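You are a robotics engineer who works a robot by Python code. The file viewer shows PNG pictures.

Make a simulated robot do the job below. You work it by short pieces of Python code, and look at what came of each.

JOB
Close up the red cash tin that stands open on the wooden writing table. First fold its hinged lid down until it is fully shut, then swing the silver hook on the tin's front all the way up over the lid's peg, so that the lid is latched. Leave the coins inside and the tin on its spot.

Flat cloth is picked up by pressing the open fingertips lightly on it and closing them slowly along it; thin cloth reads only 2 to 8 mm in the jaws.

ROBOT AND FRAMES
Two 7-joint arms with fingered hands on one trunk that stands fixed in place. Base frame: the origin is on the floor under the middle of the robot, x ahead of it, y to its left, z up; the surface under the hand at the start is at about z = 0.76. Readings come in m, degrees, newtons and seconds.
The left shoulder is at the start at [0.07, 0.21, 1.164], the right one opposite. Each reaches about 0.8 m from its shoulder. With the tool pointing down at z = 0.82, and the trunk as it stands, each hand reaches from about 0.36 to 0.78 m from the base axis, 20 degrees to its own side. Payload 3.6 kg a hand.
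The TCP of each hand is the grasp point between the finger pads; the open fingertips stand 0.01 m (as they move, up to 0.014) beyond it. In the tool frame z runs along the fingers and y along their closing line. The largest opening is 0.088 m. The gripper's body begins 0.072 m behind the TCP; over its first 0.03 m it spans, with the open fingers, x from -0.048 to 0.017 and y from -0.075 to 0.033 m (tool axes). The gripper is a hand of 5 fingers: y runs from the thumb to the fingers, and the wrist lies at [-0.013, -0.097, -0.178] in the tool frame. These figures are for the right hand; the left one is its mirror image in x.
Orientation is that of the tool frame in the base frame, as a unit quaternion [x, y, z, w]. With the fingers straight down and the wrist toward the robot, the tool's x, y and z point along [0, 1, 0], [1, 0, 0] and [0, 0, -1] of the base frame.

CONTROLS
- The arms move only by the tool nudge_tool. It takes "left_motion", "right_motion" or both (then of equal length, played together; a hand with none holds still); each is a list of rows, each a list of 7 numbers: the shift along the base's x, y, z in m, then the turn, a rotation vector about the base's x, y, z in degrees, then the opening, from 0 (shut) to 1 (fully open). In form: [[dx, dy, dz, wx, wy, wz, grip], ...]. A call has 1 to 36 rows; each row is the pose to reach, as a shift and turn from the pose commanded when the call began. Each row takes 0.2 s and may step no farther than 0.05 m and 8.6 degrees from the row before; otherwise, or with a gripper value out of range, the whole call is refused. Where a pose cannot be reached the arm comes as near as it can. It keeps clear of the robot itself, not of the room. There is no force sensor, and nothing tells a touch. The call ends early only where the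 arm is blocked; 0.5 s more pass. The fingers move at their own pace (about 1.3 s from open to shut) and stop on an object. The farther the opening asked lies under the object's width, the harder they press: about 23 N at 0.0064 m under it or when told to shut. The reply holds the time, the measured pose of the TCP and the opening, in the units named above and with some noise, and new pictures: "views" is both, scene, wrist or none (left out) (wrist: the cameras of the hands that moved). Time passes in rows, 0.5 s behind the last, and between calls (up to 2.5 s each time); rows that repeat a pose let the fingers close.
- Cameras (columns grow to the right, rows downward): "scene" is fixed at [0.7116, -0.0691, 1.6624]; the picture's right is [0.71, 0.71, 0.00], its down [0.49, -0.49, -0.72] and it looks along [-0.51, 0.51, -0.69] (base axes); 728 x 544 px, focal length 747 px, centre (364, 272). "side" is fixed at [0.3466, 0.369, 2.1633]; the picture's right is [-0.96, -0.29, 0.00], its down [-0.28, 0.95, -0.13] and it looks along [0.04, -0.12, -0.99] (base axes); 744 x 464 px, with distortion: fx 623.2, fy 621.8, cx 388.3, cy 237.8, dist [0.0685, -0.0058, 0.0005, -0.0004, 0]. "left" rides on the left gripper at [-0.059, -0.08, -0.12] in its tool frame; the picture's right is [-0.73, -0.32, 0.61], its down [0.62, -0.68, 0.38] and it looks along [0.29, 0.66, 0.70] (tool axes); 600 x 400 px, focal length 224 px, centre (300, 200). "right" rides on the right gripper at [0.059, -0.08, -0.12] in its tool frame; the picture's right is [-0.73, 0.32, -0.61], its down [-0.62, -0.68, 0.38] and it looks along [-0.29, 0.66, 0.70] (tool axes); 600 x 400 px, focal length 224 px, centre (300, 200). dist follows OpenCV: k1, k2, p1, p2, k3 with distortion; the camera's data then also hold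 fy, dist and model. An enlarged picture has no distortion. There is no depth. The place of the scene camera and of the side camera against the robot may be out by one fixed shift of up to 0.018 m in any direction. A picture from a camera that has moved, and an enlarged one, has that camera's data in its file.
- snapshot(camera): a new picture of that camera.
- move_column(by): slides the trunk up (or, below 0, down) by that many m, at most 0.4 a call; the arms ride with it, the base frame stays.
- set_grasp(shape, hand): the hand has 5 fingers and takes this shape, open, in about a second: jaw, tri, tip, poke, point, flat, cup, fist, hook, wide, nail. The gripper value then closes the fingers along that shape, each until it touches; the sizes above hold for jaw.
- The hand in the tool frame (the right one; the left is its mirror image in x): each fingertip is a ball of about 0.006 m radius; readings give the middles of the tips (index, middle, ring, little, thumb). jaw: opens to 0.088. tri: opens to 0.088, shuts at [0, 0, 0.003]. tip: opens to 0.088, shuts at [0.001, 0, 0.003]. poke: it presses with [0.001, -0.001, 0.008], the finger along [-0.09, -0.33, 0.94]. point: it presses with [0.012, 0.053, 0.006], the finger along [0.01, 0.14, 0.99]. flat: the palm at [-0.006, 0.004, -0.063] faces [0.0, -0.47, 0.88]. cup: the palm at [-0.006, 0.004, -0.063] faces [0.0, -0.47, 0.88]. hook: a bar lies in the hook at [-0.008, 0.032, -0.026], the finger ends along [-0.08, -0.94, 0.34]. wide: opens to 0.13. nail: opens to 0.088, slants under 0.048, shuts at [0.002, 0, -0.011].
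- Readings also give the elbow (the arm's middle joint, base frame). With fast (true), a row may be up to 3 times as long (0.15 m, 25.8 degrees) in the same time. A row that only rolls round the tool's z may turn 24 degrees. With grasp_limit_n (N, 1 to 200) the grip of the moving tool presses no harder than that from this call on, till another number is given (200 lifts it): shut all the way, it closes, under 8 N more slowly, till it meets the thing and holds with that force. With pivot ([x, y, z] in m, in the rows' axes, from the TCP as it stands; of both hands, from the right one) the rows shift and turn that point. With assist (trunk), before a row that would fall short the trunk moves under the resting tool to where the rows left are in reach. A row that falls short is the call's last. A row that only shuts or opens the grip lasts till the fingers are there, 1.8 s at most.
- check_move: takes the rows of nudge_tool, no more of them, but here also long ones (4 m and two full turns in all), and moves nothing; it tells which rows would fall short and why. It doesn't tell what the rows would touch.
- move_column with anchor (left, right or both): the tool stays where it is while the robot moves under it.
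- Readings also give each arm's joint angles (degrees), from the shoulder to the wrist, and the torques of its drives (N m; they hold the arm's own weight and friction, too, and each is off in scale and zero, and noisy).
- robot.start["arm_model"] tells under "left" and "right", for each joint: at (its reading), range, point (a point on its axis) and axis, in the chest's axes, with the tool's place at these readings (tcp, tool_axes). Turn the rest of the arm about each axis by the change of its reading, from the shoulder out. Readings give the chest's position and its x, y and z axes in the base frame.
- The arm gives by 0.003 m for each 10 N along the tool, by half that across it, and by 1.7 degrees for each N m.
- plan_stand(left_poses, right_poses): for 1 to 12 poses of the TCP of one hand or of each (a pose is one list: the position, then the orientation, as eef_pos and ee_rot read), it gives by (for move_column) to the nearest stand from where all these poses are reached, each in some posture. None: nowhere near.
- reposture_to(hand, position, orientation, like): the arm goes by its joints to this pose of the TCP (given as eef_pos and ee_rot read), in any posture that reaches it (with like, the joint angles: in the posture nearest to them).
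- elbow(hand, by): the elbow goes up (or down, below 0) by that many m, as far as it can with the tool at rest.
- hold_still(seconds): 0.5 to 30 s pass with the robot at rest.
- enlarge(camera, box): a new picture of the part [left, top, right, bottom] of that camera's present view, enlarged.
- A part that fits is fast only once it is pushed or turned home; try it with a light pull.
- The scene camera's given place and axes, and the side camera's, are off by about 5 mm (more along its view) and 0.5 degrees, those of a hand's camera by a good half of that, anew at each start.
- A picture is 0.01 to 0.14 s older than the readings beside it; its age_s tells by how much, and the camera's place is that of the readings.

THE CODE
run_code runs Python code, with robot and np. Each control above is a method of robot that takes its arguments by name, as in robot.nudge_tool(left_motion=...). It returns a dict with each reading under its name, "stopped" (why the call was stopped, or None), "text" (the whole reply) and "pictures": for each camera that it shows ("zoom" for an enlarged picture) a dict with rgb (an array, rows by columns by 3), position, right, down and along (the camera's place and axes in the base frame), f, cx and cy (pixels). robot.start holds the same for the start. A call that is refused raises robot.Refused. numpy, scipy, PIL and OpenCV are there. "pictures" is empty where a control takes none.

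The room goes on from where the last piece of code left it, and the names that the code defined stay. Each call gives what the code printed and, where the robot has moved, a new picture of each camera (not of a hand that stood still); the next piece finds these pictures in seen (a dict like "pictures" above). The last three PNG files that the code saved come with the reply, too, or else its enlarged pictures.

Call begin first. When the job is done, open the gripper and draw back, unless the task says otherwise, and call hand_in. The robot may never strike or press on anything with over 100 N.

Request:
begin()

```text
The code runs in /workdir/runs/start0.
time: 0.0
left_eef_pos: [0.3793, 0.4259, 1.1391]
left_ee_rot: [0.706, 0.708, 0.0, 0.0]
left_width: 0.0874
left_shape: jaw
left_fingertips: [[-0.0046, 0.0487, 0.003], [0.0093, 0.05, 0.0022], [0.0228, 0.0504, 0.0005], [0.0351, 0.0477, -0.016], [0.0, -0.05, 0.0011]]
left_joint angles: [38.5, 124.5, -27.6, 121.4, 111.6, -53.1, 15.0]
left_joint torques: [1.45, 5.76, 3.16, -3.15, 0.03, 0.29, 0.17]
left_elbow: [-0.0109, 0.4712, 1.3092]
right_eef_pos: [0.4783, 0.0958, 1.2346]
right_ee_rot: [0.707, 0.707, -0.002, 0.001]
right_width: 0.0876
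right_shape: jaw
right_fingertips: [[0.0053, 0.0486, 0.0019], [-0.0097, 0.0492, 0.002], [-0.0231, 0.0504, -0.0001], [-0.0353, 0.0481, -0.0157], [-0.0005, -0.0502, 0.001]]
right_joint angles: [138.0, 2.2, -101.6, 81.3, 102.7, -80.8, 77.0]
right_joint torques: [12.02, 3.67, 5.0, -3.72, -0.64, 0.03, -0.17]
right_elbow: [0.2783, -0.1919, 1.3867]
trunk travel left (down, up): [-0.7, 0.24]
chest position: [0.003, 0.0016, 1.1648]
chest axes: [[1.0, 0.0, -0.0017], [0.0, 1.0, -0.0018], [0.0017, 0.0018, 1.0]]
at 0 s; pictures: scene, right, left, side
```

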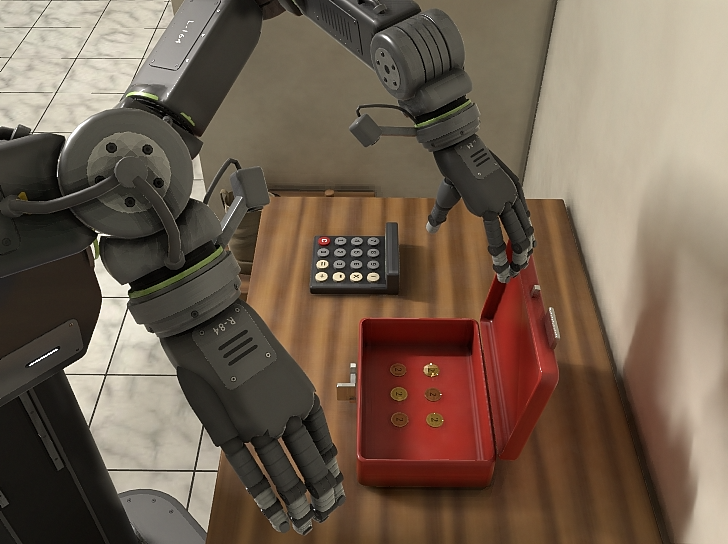

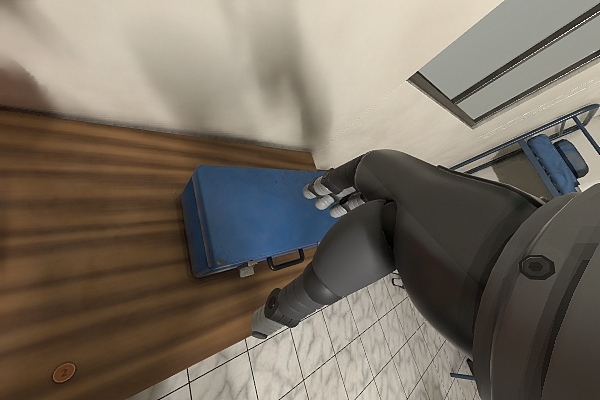

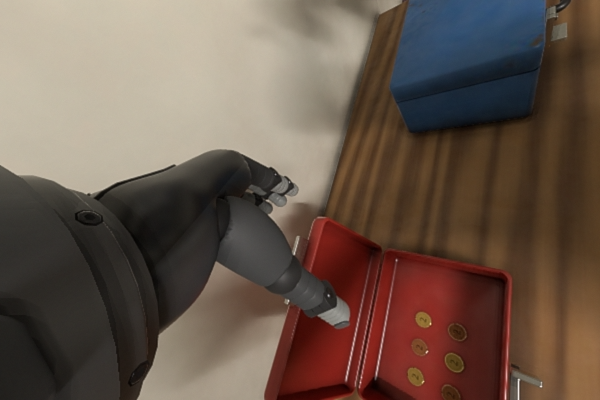

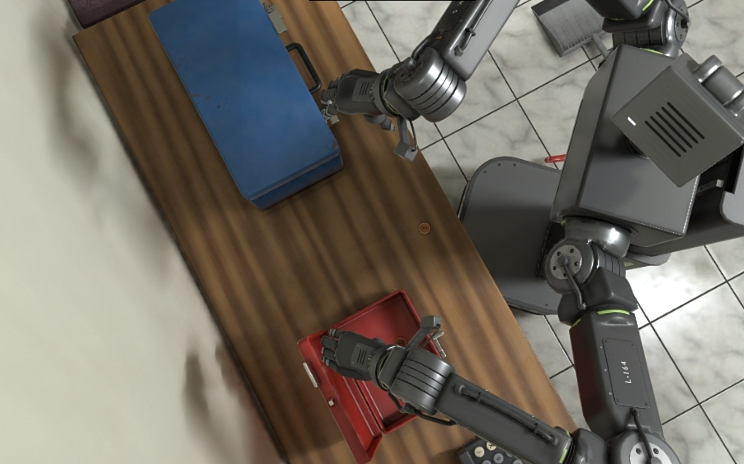

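```python
import json
print(robot.start.keys())
print(json.dumps(robot.start["arm_model"], default=str)[:3000])
for k,v in robot.start["pictures"].items():
    print(k, {a:(b if a!='rgb' else b.shape) for a,b in v.items()})
from PIL import Image
r=robot.enlarge(camera="scene", box=[320,230,580,500])
Image.fromarray(r["pictures"]["zoom"]["rgb"]).save("z1.png")
r=robot.enlarge(camera="scene", box=[310,340,400,420])
Image.fromarray(r["pictures"]["zoom"]["rgb"]).save("z2.png")
r=robot.enlarge(camera="side", box=[280,270,470,464])
Image.fromarray(r["pictures"]["zoom"]["rgb"]).save("z3.png")
print({a:(b if a!='rgb' else b.shape) for a,b in r["pictures"]["zoom"].items()})
```

```text
dict_keys(['stopped', 'text', 'time', 'left_eef_pos', 'left_ee_rot', 'left_width', 'left_shape', 'left_fingertips', 'left_joint angles', 'left_joint torques', 'left_elbow', 'right_eef_pos', 'right_ee_rot', 'right_width', 'right_shape', 'right_fingertips', 'right_joint angles', 'right_joint torques', 'right_elbow', 'trunk travel left (down, up)', 'chest position', 'chest axes', 'pictures', 'arm_model'])
{"left": {"at": [38.52, 124.46, -27.59, 121.4, 111.6, -53.05, 15.04], "range": [[-66.0, 170.0], [-23.0, 147.0], [-147.0, 147.0], [2.0, 144.0], [-164.0, 164.0], [-81.0, 81.0], [-172.0, 172.0]], "point": [[0.068, 0.1403, 0.0005], [0.068, 0.2082, 0.0006], [0.0355, 0.284, 0.0415], [-0.0132, 0.4685, 0.1442], [0.0833, 0.4737, 0.1578], [0.2771, 0.433, 0.1552], [0.3103, 0.4332, 0.1114]], "axis": [[0.0, -1.0, -0.0018], [0.7814, -0.0011, 0.6241], [0.3532, -0.8237, -0.4436], [0.0941, 0.5031, -0.8591], [-0.9785, 0.2058, 0.0133], [-0.2052, -0.9656, -0.1595], [-0.6042, -0.0032, 0.7969]], "slides": [false, false, false, false, false, false, false], "tcp": [0.3745, 0.4211, -0.0224], "tool_axes": [[-0.0016, 1.0, 0.0028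], [1.0, 0.0016, 0.0029], [0.0029, 0.0028, -1.0]]}, "right": {"at": [137.99, 2.18, -101.61, 81.29, 102.67, -80.78, 77.0], "range": [[-66.0, 170.0], [-23.0, 147.0], [-147.0, 147.0], [2.0, 144.0], [-164.0, 164.0], [-81.0, 81.0], [-172.0, 172.0]], "point": [[0.068, -0.1445, 0.0], [0.068, -0.2124, -0.0001], [0.1295, -0.216, 0.0683], [0.2779, -0.196, 0.2249], [0.3218, -0.1118, 0.2476], [0.376, 0.0786, 0.2494], [0.4093, 0.0788, 0.2055]], "axis": [[0.0, -1.0, -0.0018], [0.7442, 0.0012, -0.668], [0.6675, -0.0395, 0.7436], [-0.7238, 0.2, 0.6604], [0.2738, 0.9618, 0.0088], [0.7767, -0.2265, 0.5877], [0.6037, 0.0021, -0.7972]], "slides": [false, false, false, false, false, false, false], "tcp": [0.4734, 0.0917, 0.0718], "tool_axes": [[0.0, 1.0, 0.0026], [1.0, 0.0, 0.0024], [0.0024, 0.0026, -1.0]]}}
scene {'position': array([ 0.7116, -0.0691,  1.6624]), 'right': array([0.7063, 0.7079, 0.    ]), 'down': array([ 0.4913, -0.4902, -0.72  ]), 'along': array([-0.5096,  0.5085, -0.694 ]), 'f': 747.3, 'cx': 364.0, 'cy': 272.0, 'age_s': 0.059, 'rgb': (544, 728, 3)}
right {'position': array([0.3975, 0.1554, 1.3542]), 'right': array([ 0.325 , -0.7255,  0.6067]), 'down': array([-0.681 , -0.6247, -0.3822]), 'along': array([ 0.6562, -0.289 , -0.6971]), 'f': 223.5, 'cx': 300.0, 'cy': 200.0, 'age_s': 0.049, 'rgb': (400, 600, 3)}
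left {'position': array([0.2984, 0.3661, 1.258 ]), 'right': array([-0.3227, -0.727 , -0.6061]), 'down': array([-0.682 ,  0.6226, -0.3836]), 'along': array([ 0.6562,  0.2896, -0.6968]), 'f': 223.5, 'cx': 300.0, 'cy': 200.0, 'age_s': 0.048, 'rgb': (400, 600, 3)}
side {'position': array([0.3466, 0.369 , 2.1633]), 'right': array([-0.9585, -0.2852,  0.    ]), 'down': array([-0.2829,  0.9508, -0.1261]), 'along': array([ 0.036 , -0.1208, -0.992 ]), 'f': 623.2, 'cx': 388.3, 'cy': 237.8, 'fy': 621.8, 'dist': array([ 0.0685, -0.0058,  0.0005, -0.0004,  0.    ]), 'model': 'radial', 'age_s': 0.098, 'rgb': (464, 744, 3)}
{'position': array([0.3466, 0.369 , 2.1633]), 'right': array([-0.9585, -0.2852,  0.    ]), 'down': array([-0.2829,  0.9508, -0.1261]), 'along': array([ 0.036 , -0.1208, -0.992 ]), 'f': 1495.8, 'cx': 403.6, 'cy': -77.4, 'age_s': 0.098, 'rgb': (462, 744, 3)}
at 0 s; pictures: z1.png, z2.png, z3.png
```

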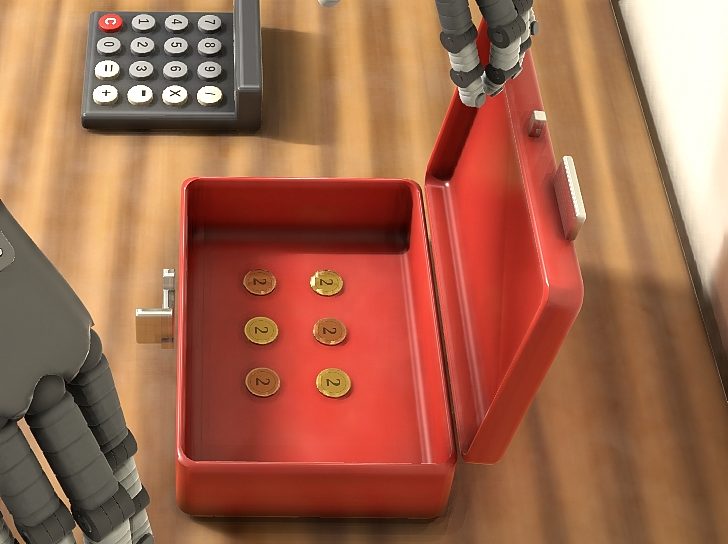

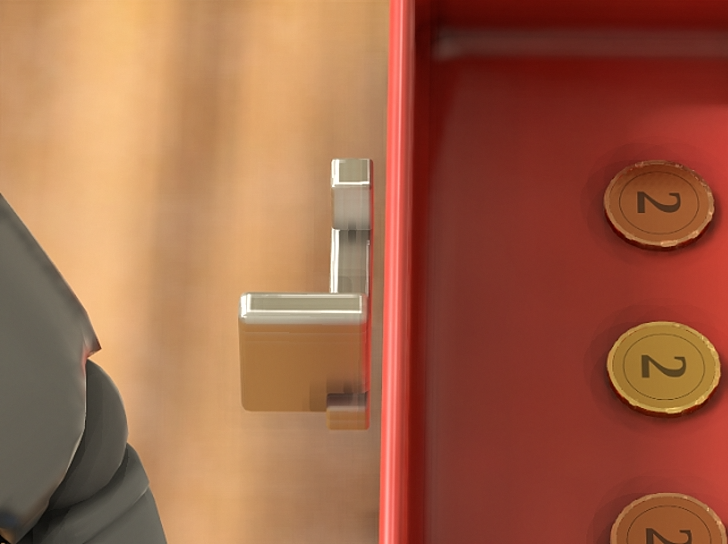

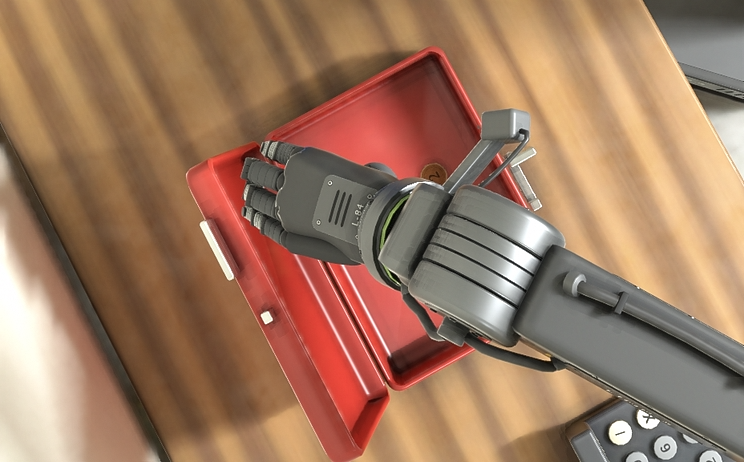

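```python
import cv2
from scipy.spatial.transform import Rotation as R
np.set_printoptions(precision=4, suppress=True)
def ray(p,px):
    if 'dist' in p and p.get('dist') is not None:
        K=np.array([[p['f'],0,p['cx']],[0,p.get('fy',p['f']),p['cy']],[0,0,1]])
        xy=cv2.undistortPoints(np.array([[px]],float),K,np.array(p['dist'],float))[0,0]
    else:
        xy=[(px[0]-p['cx'])/p['f'],(px[1]-p['cy'])/p.get('fy',p['f'])]
    d=np.array(p['right'])*xy[0]+np.array(p['down'])*xy[1]+np.array(p['along'])
    return np.array(p['position']),d/np.linalg.norm(d)
def proj(p,P):
    d=np.array(P)-p['position']
    x=d@p['right']/(d@p['along']); y=d@p['down']/(d@p['along'])
    if 'dist' in p and p.get('dist') is not None:
        k1,k2,p1,p2,k3=p['dist']; r2=x*x+y*y; s=1+k1*r2+k2*r2*r2+k3*r2**3
        x,y=x*s+2*p1*x*y+p2*(r2+2*x*x), y*s+p1*(r2+2*y*y)+2*p2*x*y
    return np.array([p['cx']+p['f']*x,p['cy']+p.get('fy',p['f'])*y])
def tri(*obs):
    A=np.zeros((3,3));b=np.zeros(3);rs=[]
    for p,px in obs:
        o,d=ray(p,px);M=np.eye(3)-np.outer(d,d);A+=M;b+=M@o;rs.append((o,M))
    X=np.linalg.solve(A,b)
    return X,[round(float(np.linalg.norm(M@(X-o))),4) for o,M in rs]
def onz(p,px,z):
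    o,d=ray(p,px);return o+d*(z-o[2])/d[2]
def zoom(cam,box,name=None):
    r=robot.enlarge(camera=cam,box=[int(b) for b in box]);p=r["pictures"]["zoom"]
    if name: Image.fromarray(p["rgb"]).save(name)
    return p
Z1=zoom("scene",[320,230,580,500]); Z3=zoom("side",[280,270,470,464]); Z2=zoom("scene",[310,340,400,420])
S=robot.start["pictures"]
U=np.array([.7071,.7071,0]);V=np.array([-.7071,.7071,0]);W=np.array([0,0,1.])
def uv(P): return np.array([P@U,P@V,P[2]])
def xyz(q): return q[0]*U+q[1]*V+q[2]*W
for n,a,b in [("front near corner",(180,458),(435,47)),("back far corner",(421,181),(394,389)),("peg",(539,117),(266,317)),("grip near",(583,217),(202,224)),("grip far",(568,158),(230,279)),("back near",(452,460),(266,136))]:
    X,e=tri((Z1,a),(Z3,b));print(n,X,uv(X),e)
print(uv(robot.start['left_eef_pos']*np.ones(3)),uv(robot.start['right_eef_pos']*np.ones(3)))
```

```text
front near corner [0.3339 0.3027 0.8178] [ 0.4502 -0.022   0.8178] [0.0033, 0.0033]
back far corner [0.2868 0.6016 0.814 ] [0.6282 0.2226 0.814 ] [0.0006, 0.0006]
peg [0.4016 0.5447 1.0052] [0.6691 0.1012 1.0052] [0.0012, 0.0012]
grip near [0.4686 0.4924 1.0087] [0.6795 0.0169 1.0087] [0.0009, 0.0009]
grip far [0.4358 0.5252 1.0087] [0.6795 0.0632 1.0087] [0.0012, 0.0012]
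back near [0.4572 0.423  0.8194] [ 0.6224 -0.0242  0.8194] [0.0011, 0.0011]
[0.5694 0.033  1.1391] [ 0.4059 -0.2705  1.2346]
at 0 s; pictures: 005_zoom.png, 006_zoom.png, 007_zoom.png
```

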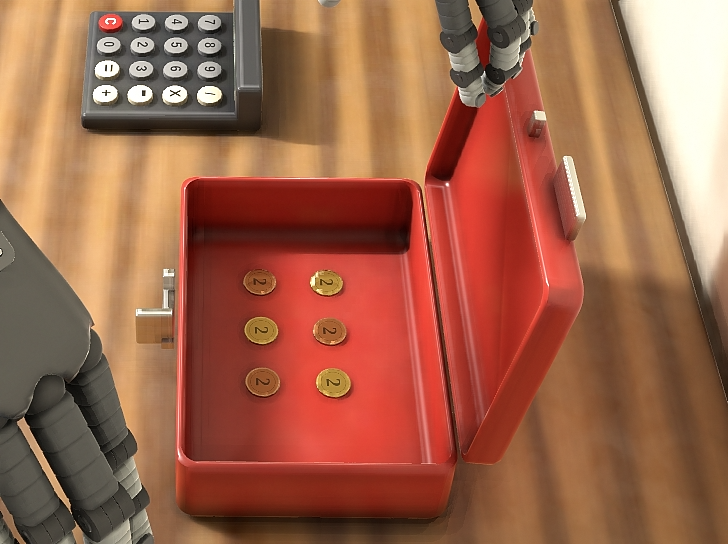

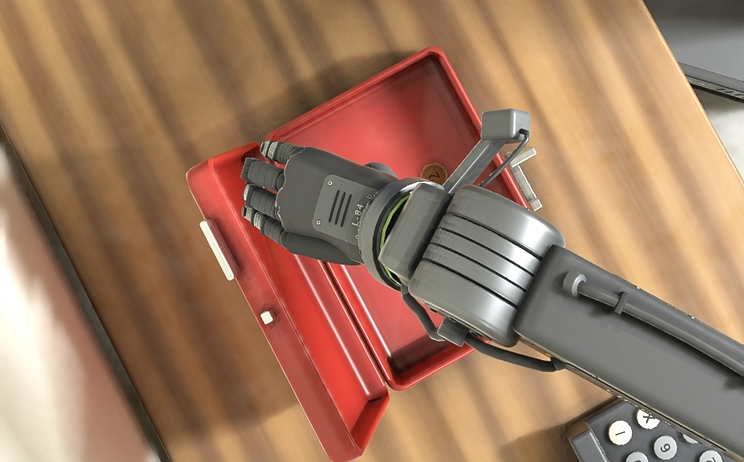

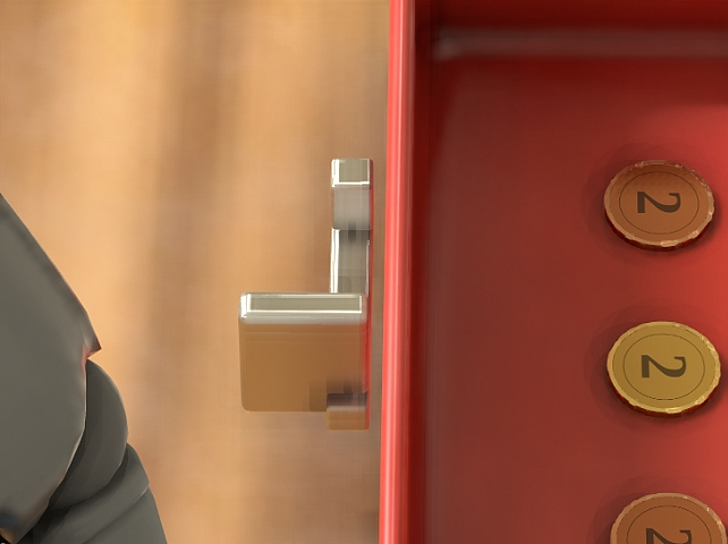

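```python
last=robot.start
cmd={h:[np.array(last[h+'_eef_pos']),R.from_quat(last[h+'_ee_rot']),1.0] for h in('left','right')}
def sync(h):
    cmd[h][0]=np.array(last[h+'_eef_pos']);cmd[h][1]=R.from_quat(last[h+'_ee_rot'])
def mkrows(h,wps,step=0.03,astep=6):
    p0,r0,g0=cmd[h];p,r,g=p0,r0,g0;rows=[]
    for w in wps:
        P=p if w[0] is None else np.array(w[0]);Q=r if w[1] is None else w[1];G=g if len(w)<3 or w[2] is None else w[2]
        dr=(Q*r.inv()).as_rotvec()
        n=max(1,int(np.ceil(np.linalg.norm(P-p)/step-1e-6)),int(np.ceil(np.degrees(np.linalg.norm(dr))/astep-1e-6)))
        for i in range(1,n+1):
            t=i/n
            rows.append((p+(P-p)*t,R.from_rotvec(dr*t)*r,g+(G-g)*t))
        p,r,g=P,Q,G
    return rows
def rel(h,rows):
    p0,r0,_=cmd[h]
    return [[*map(float,p-p0),*map(float,np.degrees((r*r0.inv()).as_rotvec())),float(g)] for p,r,g in rows]
def rep(h):
    P=np.array(last[h+'_eef_pos']);Q=R.from_quat(last[h+'_ee_rot'])
    print(h,'uv',uv(P),'err',uv(P-cmd[h][0]),'aerr %.1f'%np.degrees((Q*cmd[h][1].inv()).magnitude()),'w',last[h+'_width'],'J',last[h+'_joint angles'],'T',last[h+'_joint torques'],'elb',uv(np.array(last[h+'_elbow'])),'stop',last['stopped'])
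def go(h,wps,step=0.03,astep=6,views='none',**kw):
    global last
    rows=mkrows(h,wps,step,astep)
    while rows:
        ch,rows=rows[:36],rows[36:]
        a={h+'_motion':rel(h,ch)}
        if views!='none': a['views']=views
        last=robot.nudge_tool(**a,**kw)
        cmd[h]=list(ch[-1])
        if last['stopped']:
            print(last['text']);sync(h);break
    rep(h);return last
def chk(h,wps):
    rows=mkrows(h,wps,0.05,8)
    if len(rows)>36: rows=mkrows(h,wps,0.15,25)
    r=robot.check_move(**{h+'_motion':rel(h,rows)});print(r['text']);return r
def frame(y,z):
    z=np.array(z,float);z/=np.linalg.norm(z);y=np.array(y,float);y-=z*(y@z);y/=np.linalg.norm(y)
    return R.from_matrix(np.c_[np.cross(y,z),y,z])
Rd=frame(U,-W)
chk('left',[(xyz([0.42,0.10,1.13]),Rd),(xyz([0.38,0.12,0.93]),Rd)])
```

```text
left hand would fall short: row 4, 5, 6, 7, 8, 9, 10, 11 (row 4: joint 4 at its end (1 is at the shoulder); short by 0.01 m and 3.0 degrees; the last pose is in reach with the trunk moved by 0.2 m; with assist the robot looks for a place from which the rows are in reach)
left fingertips at the last pose, as now bent (base frame): [[0.22, 0.383, 0.929], [0.211, 0.393, 0.928], [0.201, 0.403, 0.931], [0.19, 0.411, 0.947], [0.146, 0.316, 0.93]]
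at 0 s; pictures: scene, side
```

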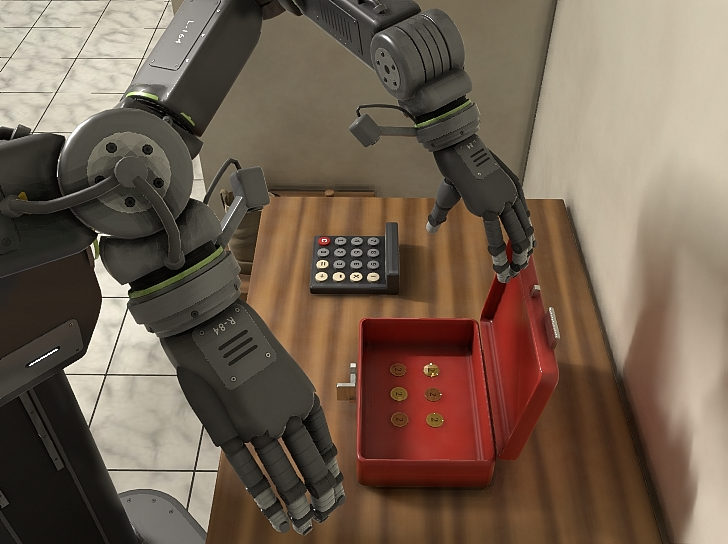

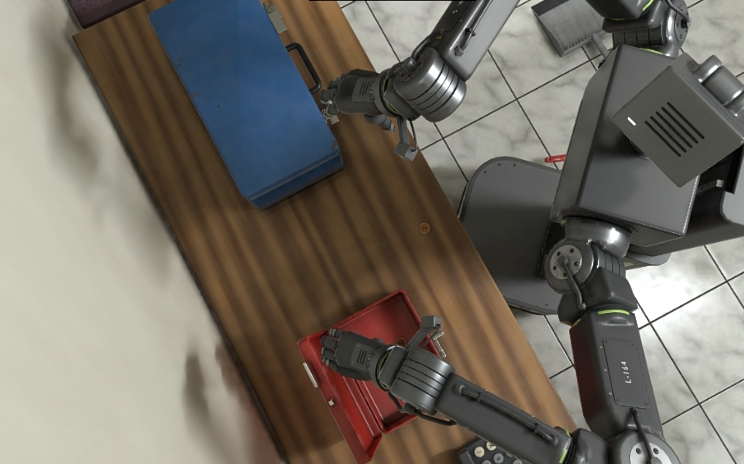

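```python
AM=robot.start["arm_model"]
from scipy.optimize import least_squares
def fk(h,q,chest=None):
    m=AM[h];Rm=np.eye(3);t=np.zeros(3);pts=[]
    for i in range(7):
        a=np.array(m['axis'][i]);a/=np.linalg.norm(a);p=np.array(m['point'][i])
        pts.append(Rm@p+t)
        Ri=R.from_rotvec(a*np.radians(q[i]-m['at'][i])).as_matrix()
        t=t+Rm@(p-Ri@p);Rm=Rm@Ri
    C=np.array(last['chest position']) if chest is None else np.array([0.003,0.0016,chest])
    A=np.array(last['chest axes']).T
    T=np.array(m['tool_axes']).T
    return C+A@(Rm@np.array(m['tcp'])+t),R.from_matrix(A@Rm@T),[C+A@p for p in pts]
def ik(h,P,Q,q0,chest=None,w=0.0005):
    rg=np.array(AM[h]['range']);q0=np.clip(q0,rg[:,0]+2.1,rg[:,1]-2.1)
    def f(q):
        p,r,_=fk(h,q,chest)
        return np.r_[(p-P)*10,(r*Q.inv()).as_rotvec()*2,np.radians(q-q0)*w*10]
    s=least_squares(f,q0,bounds=(rg[:,0]+2,rg[:,1]-2))
    p,r,pts=fk(h,s.x,chest)
    return s.x,np.linalg.norm(p-P),np.degrees((r*Q.inv()).magnitude()),pts
for h in('left','right'):
    p,r,pts=fk(h,last[h+'_joint angles']);print(p,r.as_quat(),np.array([uv(x) for x in pts]))
for q in ([0.38,0.12,0.93],[0.38,0.12,0.85],[0.42,0.1,0.80],[0.7,0.1,1.0]):
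    print(q,robot.plan_stand(left_poses=[[*xyz(q),*Rd.as_quat()]])['text'])
# table geometry
for n,px in [('front edge a',(262,200)),('front edge b',(207,540)),('back a',(563,200)),('back b',(665,540))]:
    print(n,uv(onz(S['scene'],px,0.755)))
for n,px in [('front',(420,150)),('front',(580,428)),('back',(75,37)),('back',(275,460)),('coin',(425,228))]:
    print(n,uv(onz(S['side'],px,0.755)))
print('calc',uv(onz(S['scene'],(311,293),0.755)),uv(onz(S['scene'],(398,293),0.755)))
```

```text
[0.3772 0.4229 1.1409] [ 0.7065  0.7077  0.0007 -0.0008] [[0.1505 0.0501 1.1649]
 [0.1986 0.0981 1.1649]
 [0.2292 0.1747 1.2058]
 [0.3254 0.3396 1.3083]
 [0.3974 0.2751 1.3217]
 [0.5057 0.1093 1.3188]
 [0.5292 0.086  1.2749]]
[0.4764 0.0933 1.2357] [ 0.7072  0.707   0.0004 -0.0002] [[-0.0508 -0.1512  1.1649]
 [-0.0989 -0.1993  1.165 ]
 [-0.0578 -0.2453  1.2333]
 [ 0.0616 -0.3361  1.3896]
 [ 0.1522 -0.3076  1.4121]
 [ 0.3252 -0.2113  1.4135]
 [ 0.3488 -0.2347  1.3696]]
[0.38, 0.12, 0.93] by: 0.2
[0.38, 0.12, 0.85] by: 0.1
[0.42, 0.1, 0.8] by: 0.1
[0.7, 0.1, 1.0] by: 0.0
front edge a [0.2548 0.5907 0.755 ]
front edge b [ 0.2536 -0.1034  0.755 ]
back a [0.8399 0.5913 0.755 ]
back b [ 0.8377 -0.1028  0.755 ]
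front [ 0.2585 -0.2873  0.755 ]
front [0.2537 0.4223 0.755 ]
back [ 0.8358 -0.9018  0.755 ]
back [0.866  0.1677 0.755 ]
coin [ 0.3365 -0.1216  0.755 ]
calc [0.3632 0.3377 0.755 ] [0.5112 0.3379 0.755 ]
at 0 s; pictures: scene, side
```

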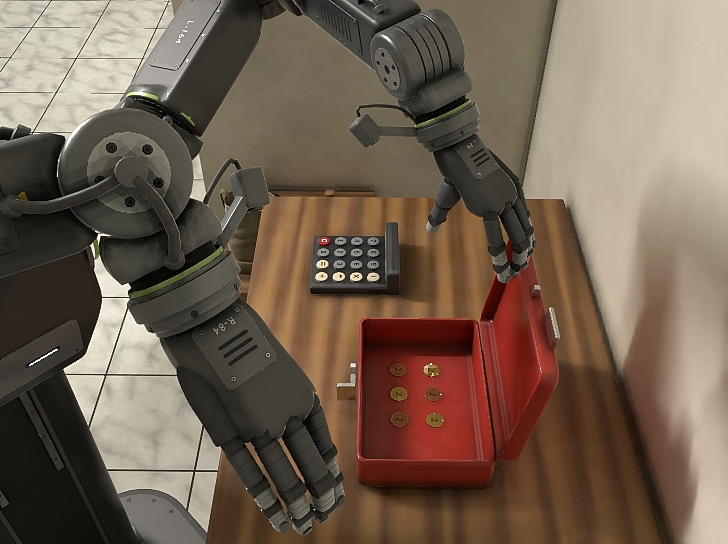

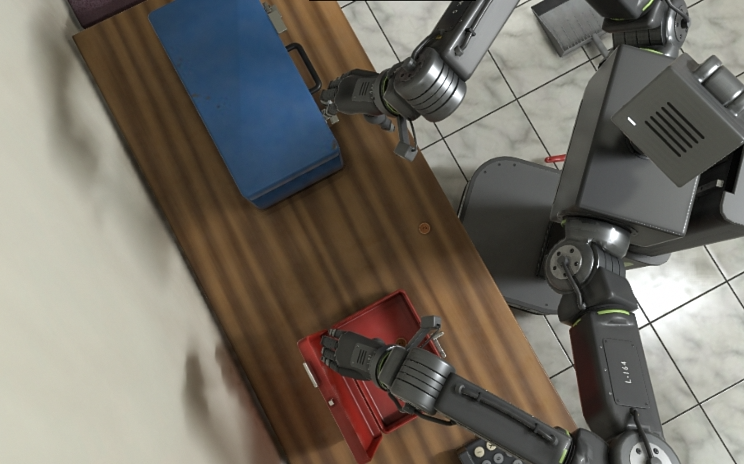

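```python
last=robot.move_column(by=0.18);print(last['text'])
sync('left');sync('right')
chk('left',[(xyz([0.50,0.08,1.10]),Rd),(xyz([0.44,0.12,1.0]),Rd),(xyz([0.38,0.14,0.89]),Rd)])
```

```text
time: 2.7
left_eef_pos: [0.3781, 0.4241, 1.3188]
left_ee_rot: [0.706, 0.708, -0.001, 0.0]
left_width: 0.0874
left_shape: jaw
left_fingertips: [[-0.0046, 0.0487, 0.003], [0.0093, 0.05, 0.0022], [0.0228, 0.0504, 0.0005], [0.0351, 0.0477, -0.016], [0.0, -0.05, 0.0011]]
left_joint angles: [38.5, 124.5, -27.6, 121.4, 111.7, -53.0, 15.0]
left_joint torques: [1.21, 6.19, 3.26, -3.2, 0.09, 0.24, 0.14]
left_elbow: [-0.0123, 0.4693, 1.4858]
right_eef_pos: [0.4778, 0.0967, 1.4129]
right_ee_rot: [0.707, 0.707, -0.002, 0.001]
right_width: 0.0876
right_shape: jaw
right_fingertips: [[0.0053, 0.0486, 0.0019], [-0.0097, 0.0492, 0.002], [-0.0231, 0.0504, -0.0001], [-0.0353, 0.0481, -0.0157], [-0.0005, -0.0502, 0.001]]
right_joint angles: [137.9, 2.2, -101.5, 81.2, 102.7, -80.9, 76.9]
right_joint torques: [12.14, 3.27, 5.01, -3.65, -0.57, 0.0, -0.18]
right_elbow: [0.2816, -0.1959, 1.5693]
trunk travel left (down, up): [-0.88, 0.06]
chest position: [0.0024, 0.0022, 1.3428]
chest axes: [[1.0, 0.0, -0.0017], [0.0, 1.0, -0.0017], [0.0017, 0.0017, 1.0]]
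left hand would fall short: row 4, 5, 6, 7, 8, 9, 10, 11, 12 (row 4: joint 4 at its end (1 is at the shoulder); short by 0.015 m and 3.0 degrees; another posture of the arm reaches the last pose; with assist the robot looks for a place from which the rows are in reach)
left fingertips at the last pose, as now bent (base frame): [[0.207, 0.399, 0.889], [0.198, 0.409, 0.888], [0.188, 0.419, 0.891], [0.177, 0.427, 0.907], [0.133, 0.332, 0.89]]
at 3 s; pictures: scene, right, left, side
```

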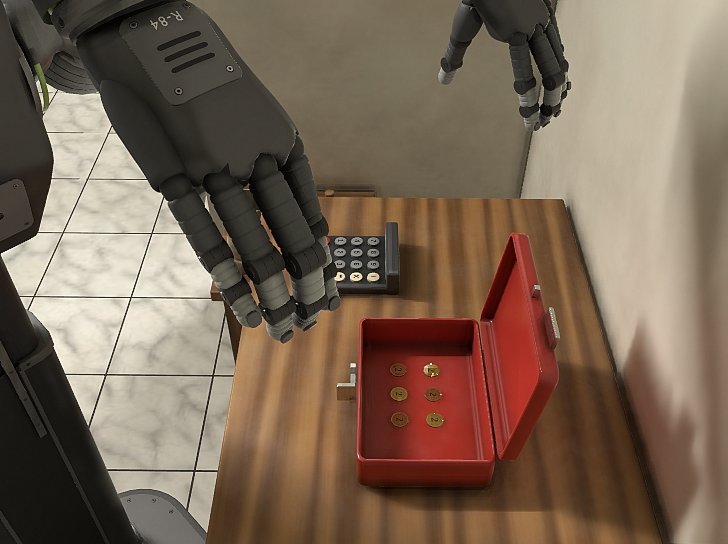

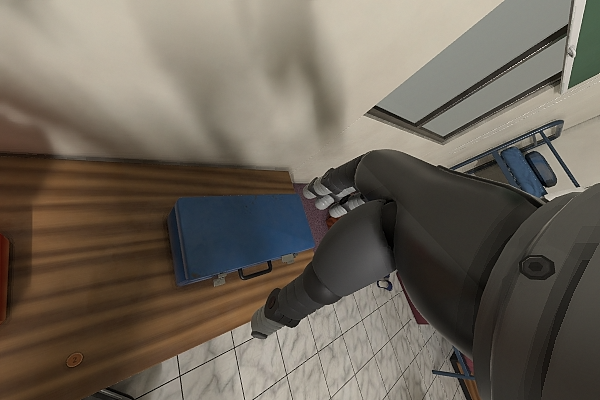

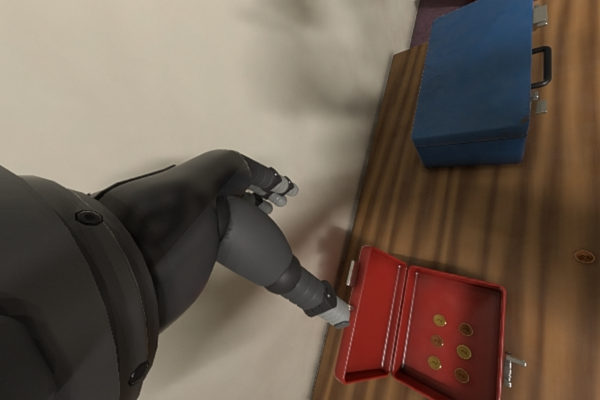

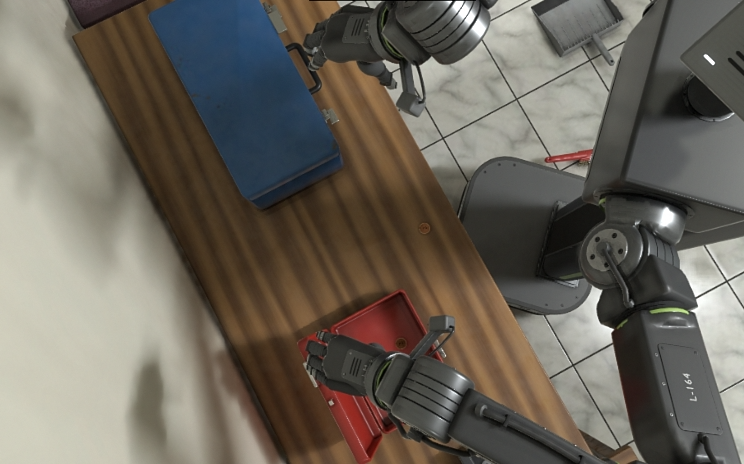

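```python
wps=[(xyz([0.56,0.06,1.09]),frame([0.92,0.38,0],-W)),(xyz([0.50,0.12,0.98]),Rd),(xyz([0.43,0.15,0.92]),Rd),(xyz([0.36,0.16,0.87]),Rd)]
r=chk('left',wps)
print(r.keys())
```

```text
every row is in reach
left fingertips at the last pose, as now bent (base frame): [[0.179, 0.399, 0.869], [0.17, 0.409, 0.868], [0.16, 0.419, 0.871], [0.149, 0.427, 0.887], [0.105, 0.332, 0.87]]
dict_keys(['stopped', 'text', 'every row is in reach', 'left fingertips at the last pose, as now bent (base frame)', 'pictures'])
at 3 s; pictures: scene, side
```

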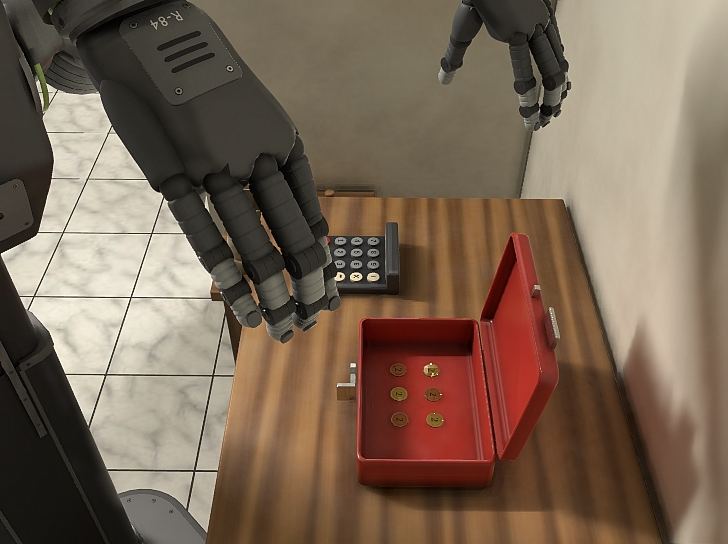

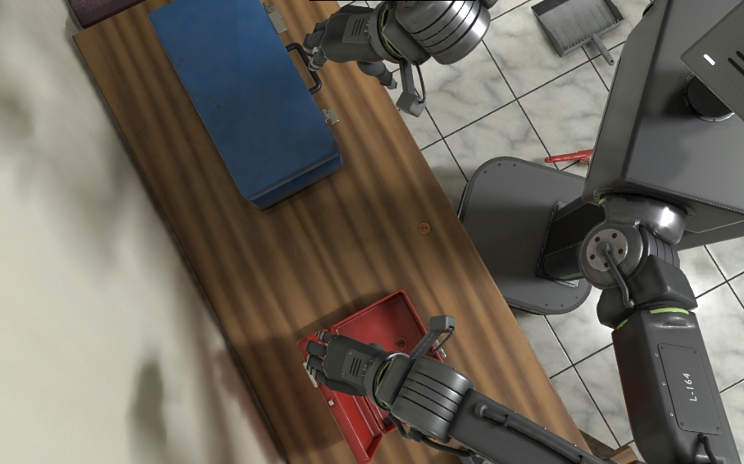

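```python
go('left',wps[:2]); 
A1=robot.snapshot(camera='left')['pictures']['left']; Image.fromarray(A1['rgb']).save('a1.png')
go('left',wps[2:]);
```

```text
left uv [0.5003 0.1199 0.9803] err [ 0.0003 -0.0001  0.0003] aerr 0.3 w 0.0875 J [33.9, 102.5, -90.6, 136.6, 5.1, -59.5, 123.5] T [1.24, 6.96, 1.51, 1.75, -0.32, -0.37, 0.21] elb [0.4014 0.3301 1.3749] stop None
left uv [0.3596 0.1613 0.8702] err [-0.0004  0.0013  0.0002] aerr 0.4 w 0.0875 J [16.7, 79.5, -109.9, 129.0, -26.7, -80.4, 151.0] T [-0.03, 6.2, -0.73, 2.6, -0.08, -0.39, 0.14] elb [0.4158 0.3001 1.2603] stop None
at 8 s; pictures: scene, left, side, a1.png
```

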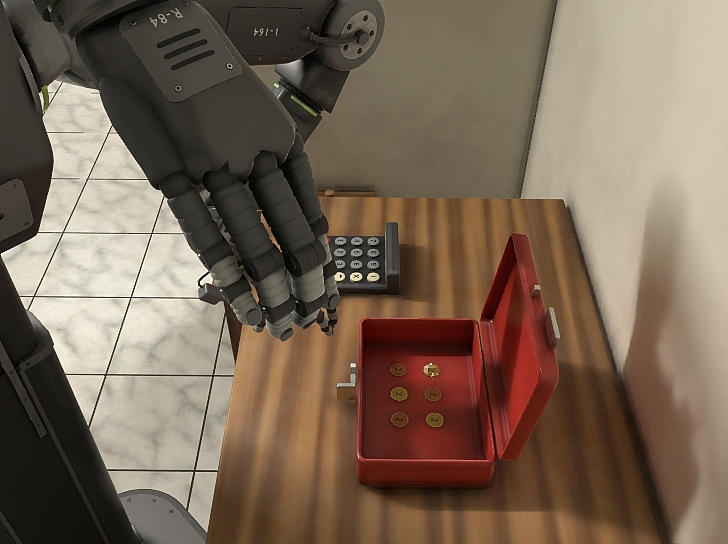

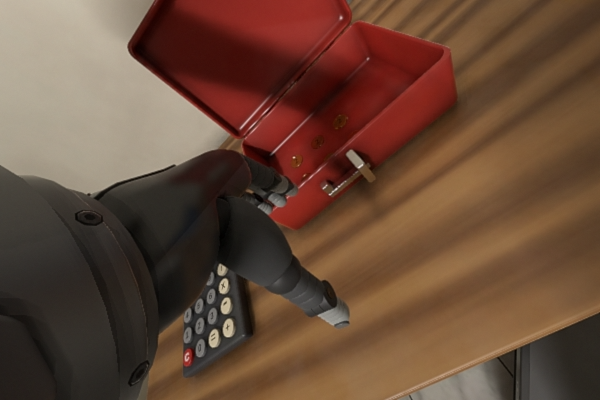

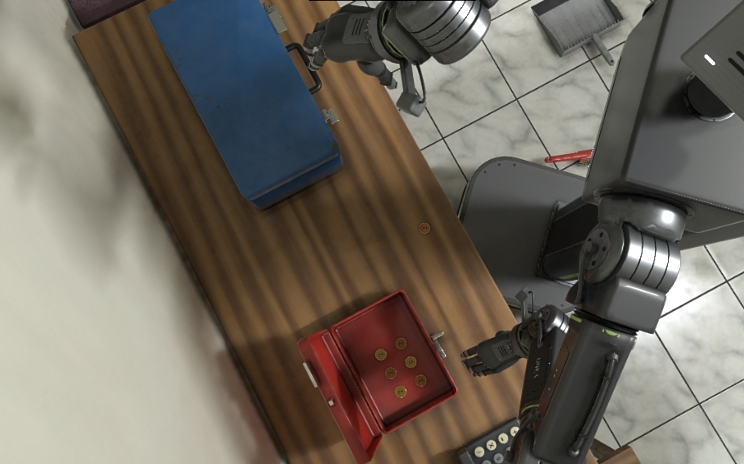

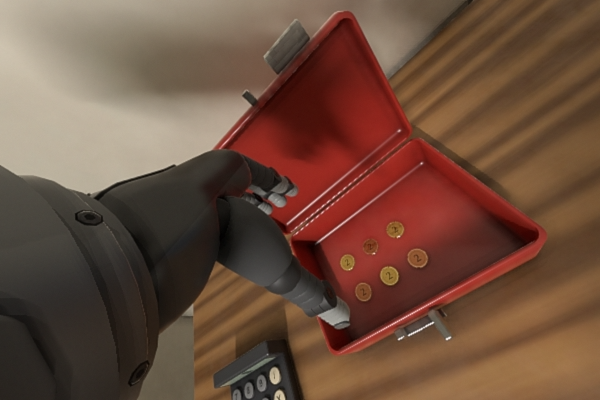

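```python
B1=zoom('left',[300,135,400,210],'b1.png')
B2=zoom('side',[400,315,480,370],'b2.png')
B3=zoom('side',[280,270,480,464],'b3.png')
```

```text
at 8 s; pictures: b1.png, b2.png, b3.png
```

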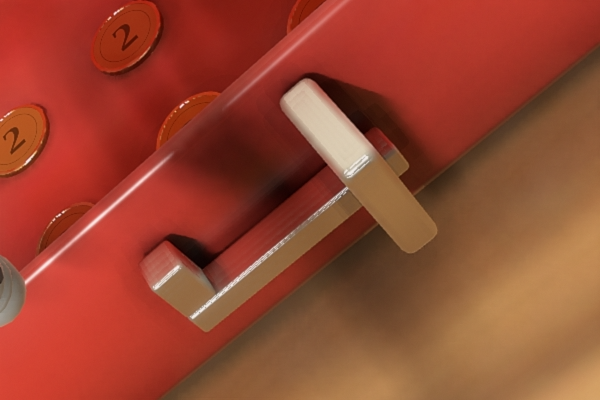

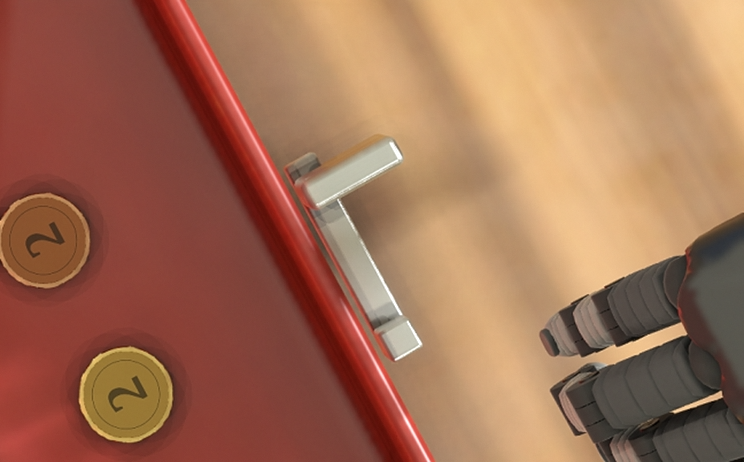

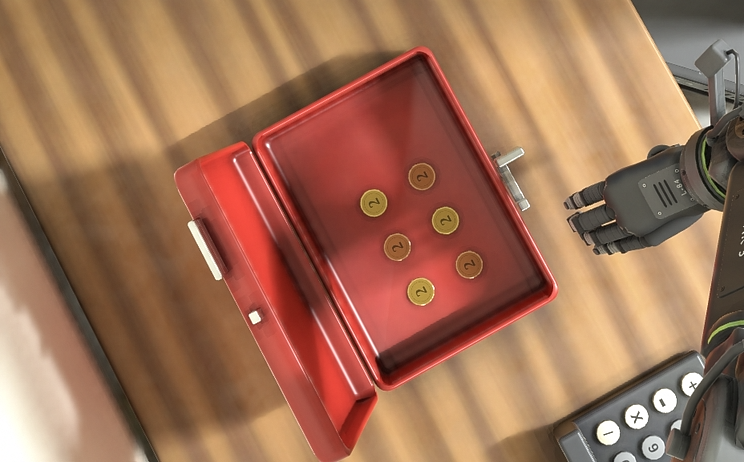

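```python
L0=seen['left']
for n,o in [("bill top",[(B1,(160,265)),(B2,(400,337)),(Z2,(352,172))]),
            ("knob top outer",[(B1,(357,163)),(B2,(395,150)),(Z2,(244,305))]),
            ("knob top inner",[(B1,(292,90)),(B2,(311,193)),(Z2,(366,305))]),
            ("knob bot outer near",[(B1,(437,232)),(Z2,(241,408))]),
            ("front near rim corner",[(L0,(448,49)),(B3,(422,48)),(Z1,(181,460)),(A1,(546,236))]),
            ("peg top",[(B3,(255,317)),(Z1,(539,117)),(A1,(246,93))]),
            ("tab near",[(B3,(193,223)),(Z1,(583,217)),(A1,(296,20))]),
            ("tab far",[(B3,(219,279)),(Z1,(568,158)),(A1,(265,57))]),
            ("coin",[(B3,(422,176)),(Z1,(263,381)),(A1,(417,258))]),
            ("coin",[(B3,(421,292)),(Z1,(326,282)),(A1,(347,262))]),
            ]:
    X,e=tri(*o);print(n,uv(X),e)
print('hand cam only')
for n,o in [("knob top outer",[(L0,(359.5,162)),(A1,(448,337))]),("coin",[(L0,(340,122)),(A1,(395,229))]),("corner",[(L0,(448,49)),(A1,(546,236))])]:
    X,e=tri(*o);print(n,uv(X),e)
def rect(p,u,v0,v1,z0,z1,s=6000):
    vs=np.arange(v1,v0,-1/s);zs=np.arange(z1,z0,-1/s)
    vv,zz=np.meshgrid(vs,zs)
    P=u*U+vv[...,None]*V+zz[...,None]*W-p['position']
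    x=p['cx']+p['f']*(P@p['right'])/(P@p['along']);y=p['cy']+p['f']*(P@p['down'])/(P@p['along'])
    im=cv2.remap(np.ascontiguousarray(p['rgb']),x.astype('f4'),y.astype('f4'),cv2.INTER_CUBIC)
    for v in np.arange(np.ceil(v0*100)/100,v1,0.01):
        c=int((v1-v)*s);cv2.line(im,(c,0),(c,12),(0,255,0),1);cv2.putText(im,'%.2f'%v,(c-14,24),0,0.4,(0,255,0))
    for z in np.arange(np.ceil(z0*100)/100,z1,0.01):
        c=int((z1-z)*s);cv2.line(im,(0,c),(12,c),(0,255,0),1);cv2.putText(im,'%.2f'%z,(14,c+4),0,0.4,(0,255,0))
    return im
Image.fromarray(rect(B1,0.437,0.05,0.16,0.74,0.83)).save('r.png')
```

```text
bill top [0.4406 0.1407 0.811 ] [0.0033, 0.0019, 0.0047]
knob top outer [0.4195 0.0984 0.8201] [0.0038, 0.002, 0.0053]
knob top inner [0.4439 0.0982 0.8205] [0.0038, 0.0014, 0.0048]
knob bot outer near [0.4179 0.0937 0.7905] [0.0049, 0.0049]
front near rim corner [ 0.4543 -0.0218  0.8239] [0.0043, 0.0006, 0.0081, 0.0039]
peg top [0.6678 0.0985 1.0129] [0.0024, 0.0038, 0.0026]
tab near [0.6773 0.0153 1.0174] [0.0019, 0.0045, 0.0037]
tab far [0.6779 0.0603 1.0177] [0.0027, 0.0043, 0.0029]
coin [0.5098 0.0801 0.7609] [0.0008, 0.0049, 0.0056]
coin [0.5605 0.1704 0.7628] [0.0014, 0.0055, 0.0054]
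hand cam only
knob top outer [0.4255 0.0993 0.8239] [0.0008, 0.0008]
coin [0.5649 0.0804 0.7642] [0.0004, 0.0004]
corner [ 0.4562 -0.0188  0.828 ] [0.0009, 0.0009]
at 8 s; pictures: r.png
```

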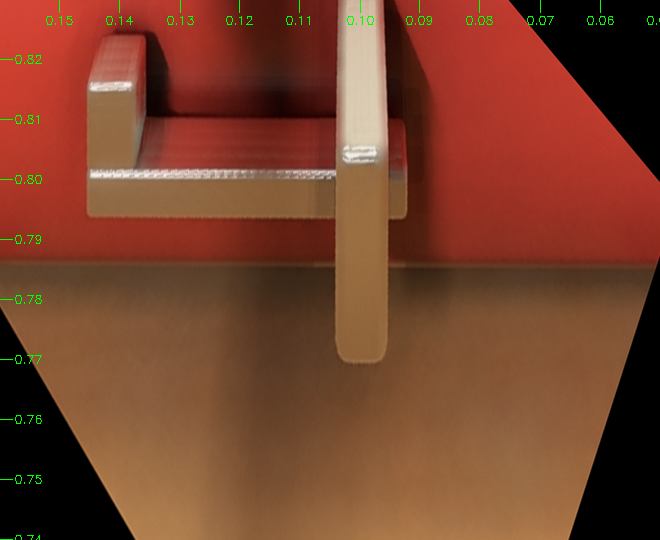

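```python
wr=[(np.array([0.48,-0.05,1.25]),None),(np.array([0.42,-0.15,1.10]),None)]
r=chk('right',wr)
if 'every row is in reach' in r['text']: go('right',wr)
def tips(h):
    P=np.array(last[h+'_eef_pos']);Q=R.from_quat(last[h+'_ee_rot'])
    return P+Q.apply(np.array(last[h+'_fingertips']))
def mark(p,pts,name,rad=None,cols=None):
    im=np.ascontiguousarray(p['rgb']).copy()
    for i,P in enumerate(pts):
        c=proj(p,P)
        rr=3 if rad is None else p['f']*rad/((P-p['position'])@p['along'])
        cv2.circle(im,(int(round(c[0]*16)),int(round(c[1]*16))),int(rr*16),(0,255,0),1,cv2.LINE_AA,4)
    Image.fromarray(im).save(name)
def zat(cam,P,hw,name=None):
    p=robot.snapshot(camera=cam)['pictures'][cam] if cam in('left','right') else S[cam]
    c=proj(p,P);H,Wd=p['rgb'].shape[:2];hh=hw*H/Wd
    x=np.clip(c[0],hw,Wd-hw);y=np.clip(c[1],hh,H-hh)
    return zoom(cam,[x-hw,y-hh,x+hw,y+hh],name)
T=tips('left');Pc=np.array(last['left_eef_pos'])
C1=zat('scene',Pc,65);mark(C1,T,'c1.png',0.006)
C2=zat('side',Pc,62);mark(C2,T,'c2.png',0.006)
C3=zoom('left',[150,140,450,340]);mark(C3,T,'c3.png',0.006)
print([proj(C1,t) for t in T],[proj(C2,t) for t in T],[proj(C3,t) for t in T])
```

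```text
every row is in reach
right fingertips at the last pose, as now bent (base frame): [[0.467, -0.147, 1.1], [0.468, -0.161, 1.099], [0.468, -0.175, 1.102], [0.466, -0.188, 1.118], [0.368, -0.152, 1.101]]
right uv [ 0.1891 -0.4032  1.1016] err [-0.0018 -0.0001  0.0016] aerr 0.0 w 0.0878 J [114.5, 46.6, -132.4, 139.4, 42.0, -67.0, 106.5] T [11.54, -1.23, 5.35, 0.61, -0.59, -0.14, -0.21] elb [-0.0947 -0.4998  1.4198] stop None
[array([559.6321, 296.7571]), array([566.6182, 253.9909]), array([569.8383, 210.7252]), array([559.1106, 131.9286]), array([172.0145, 276.9334])] [array([242.7927, 288.2621]), array([259.5501, 326.8084]), array([278.4578, 363.3797]), array([309.761 , 396.3603]), array([502.3738, 162.3195])] [array([285.3937, 107.2613]), array([260.0772, 124.9486]), array([235.5155, 142.0483]), array([188.5029, 150.8242]), array([377.3699, 353.1461])]
at 13 s; pictures: scene, right, side, c1.png, c2.png, c3.png
```

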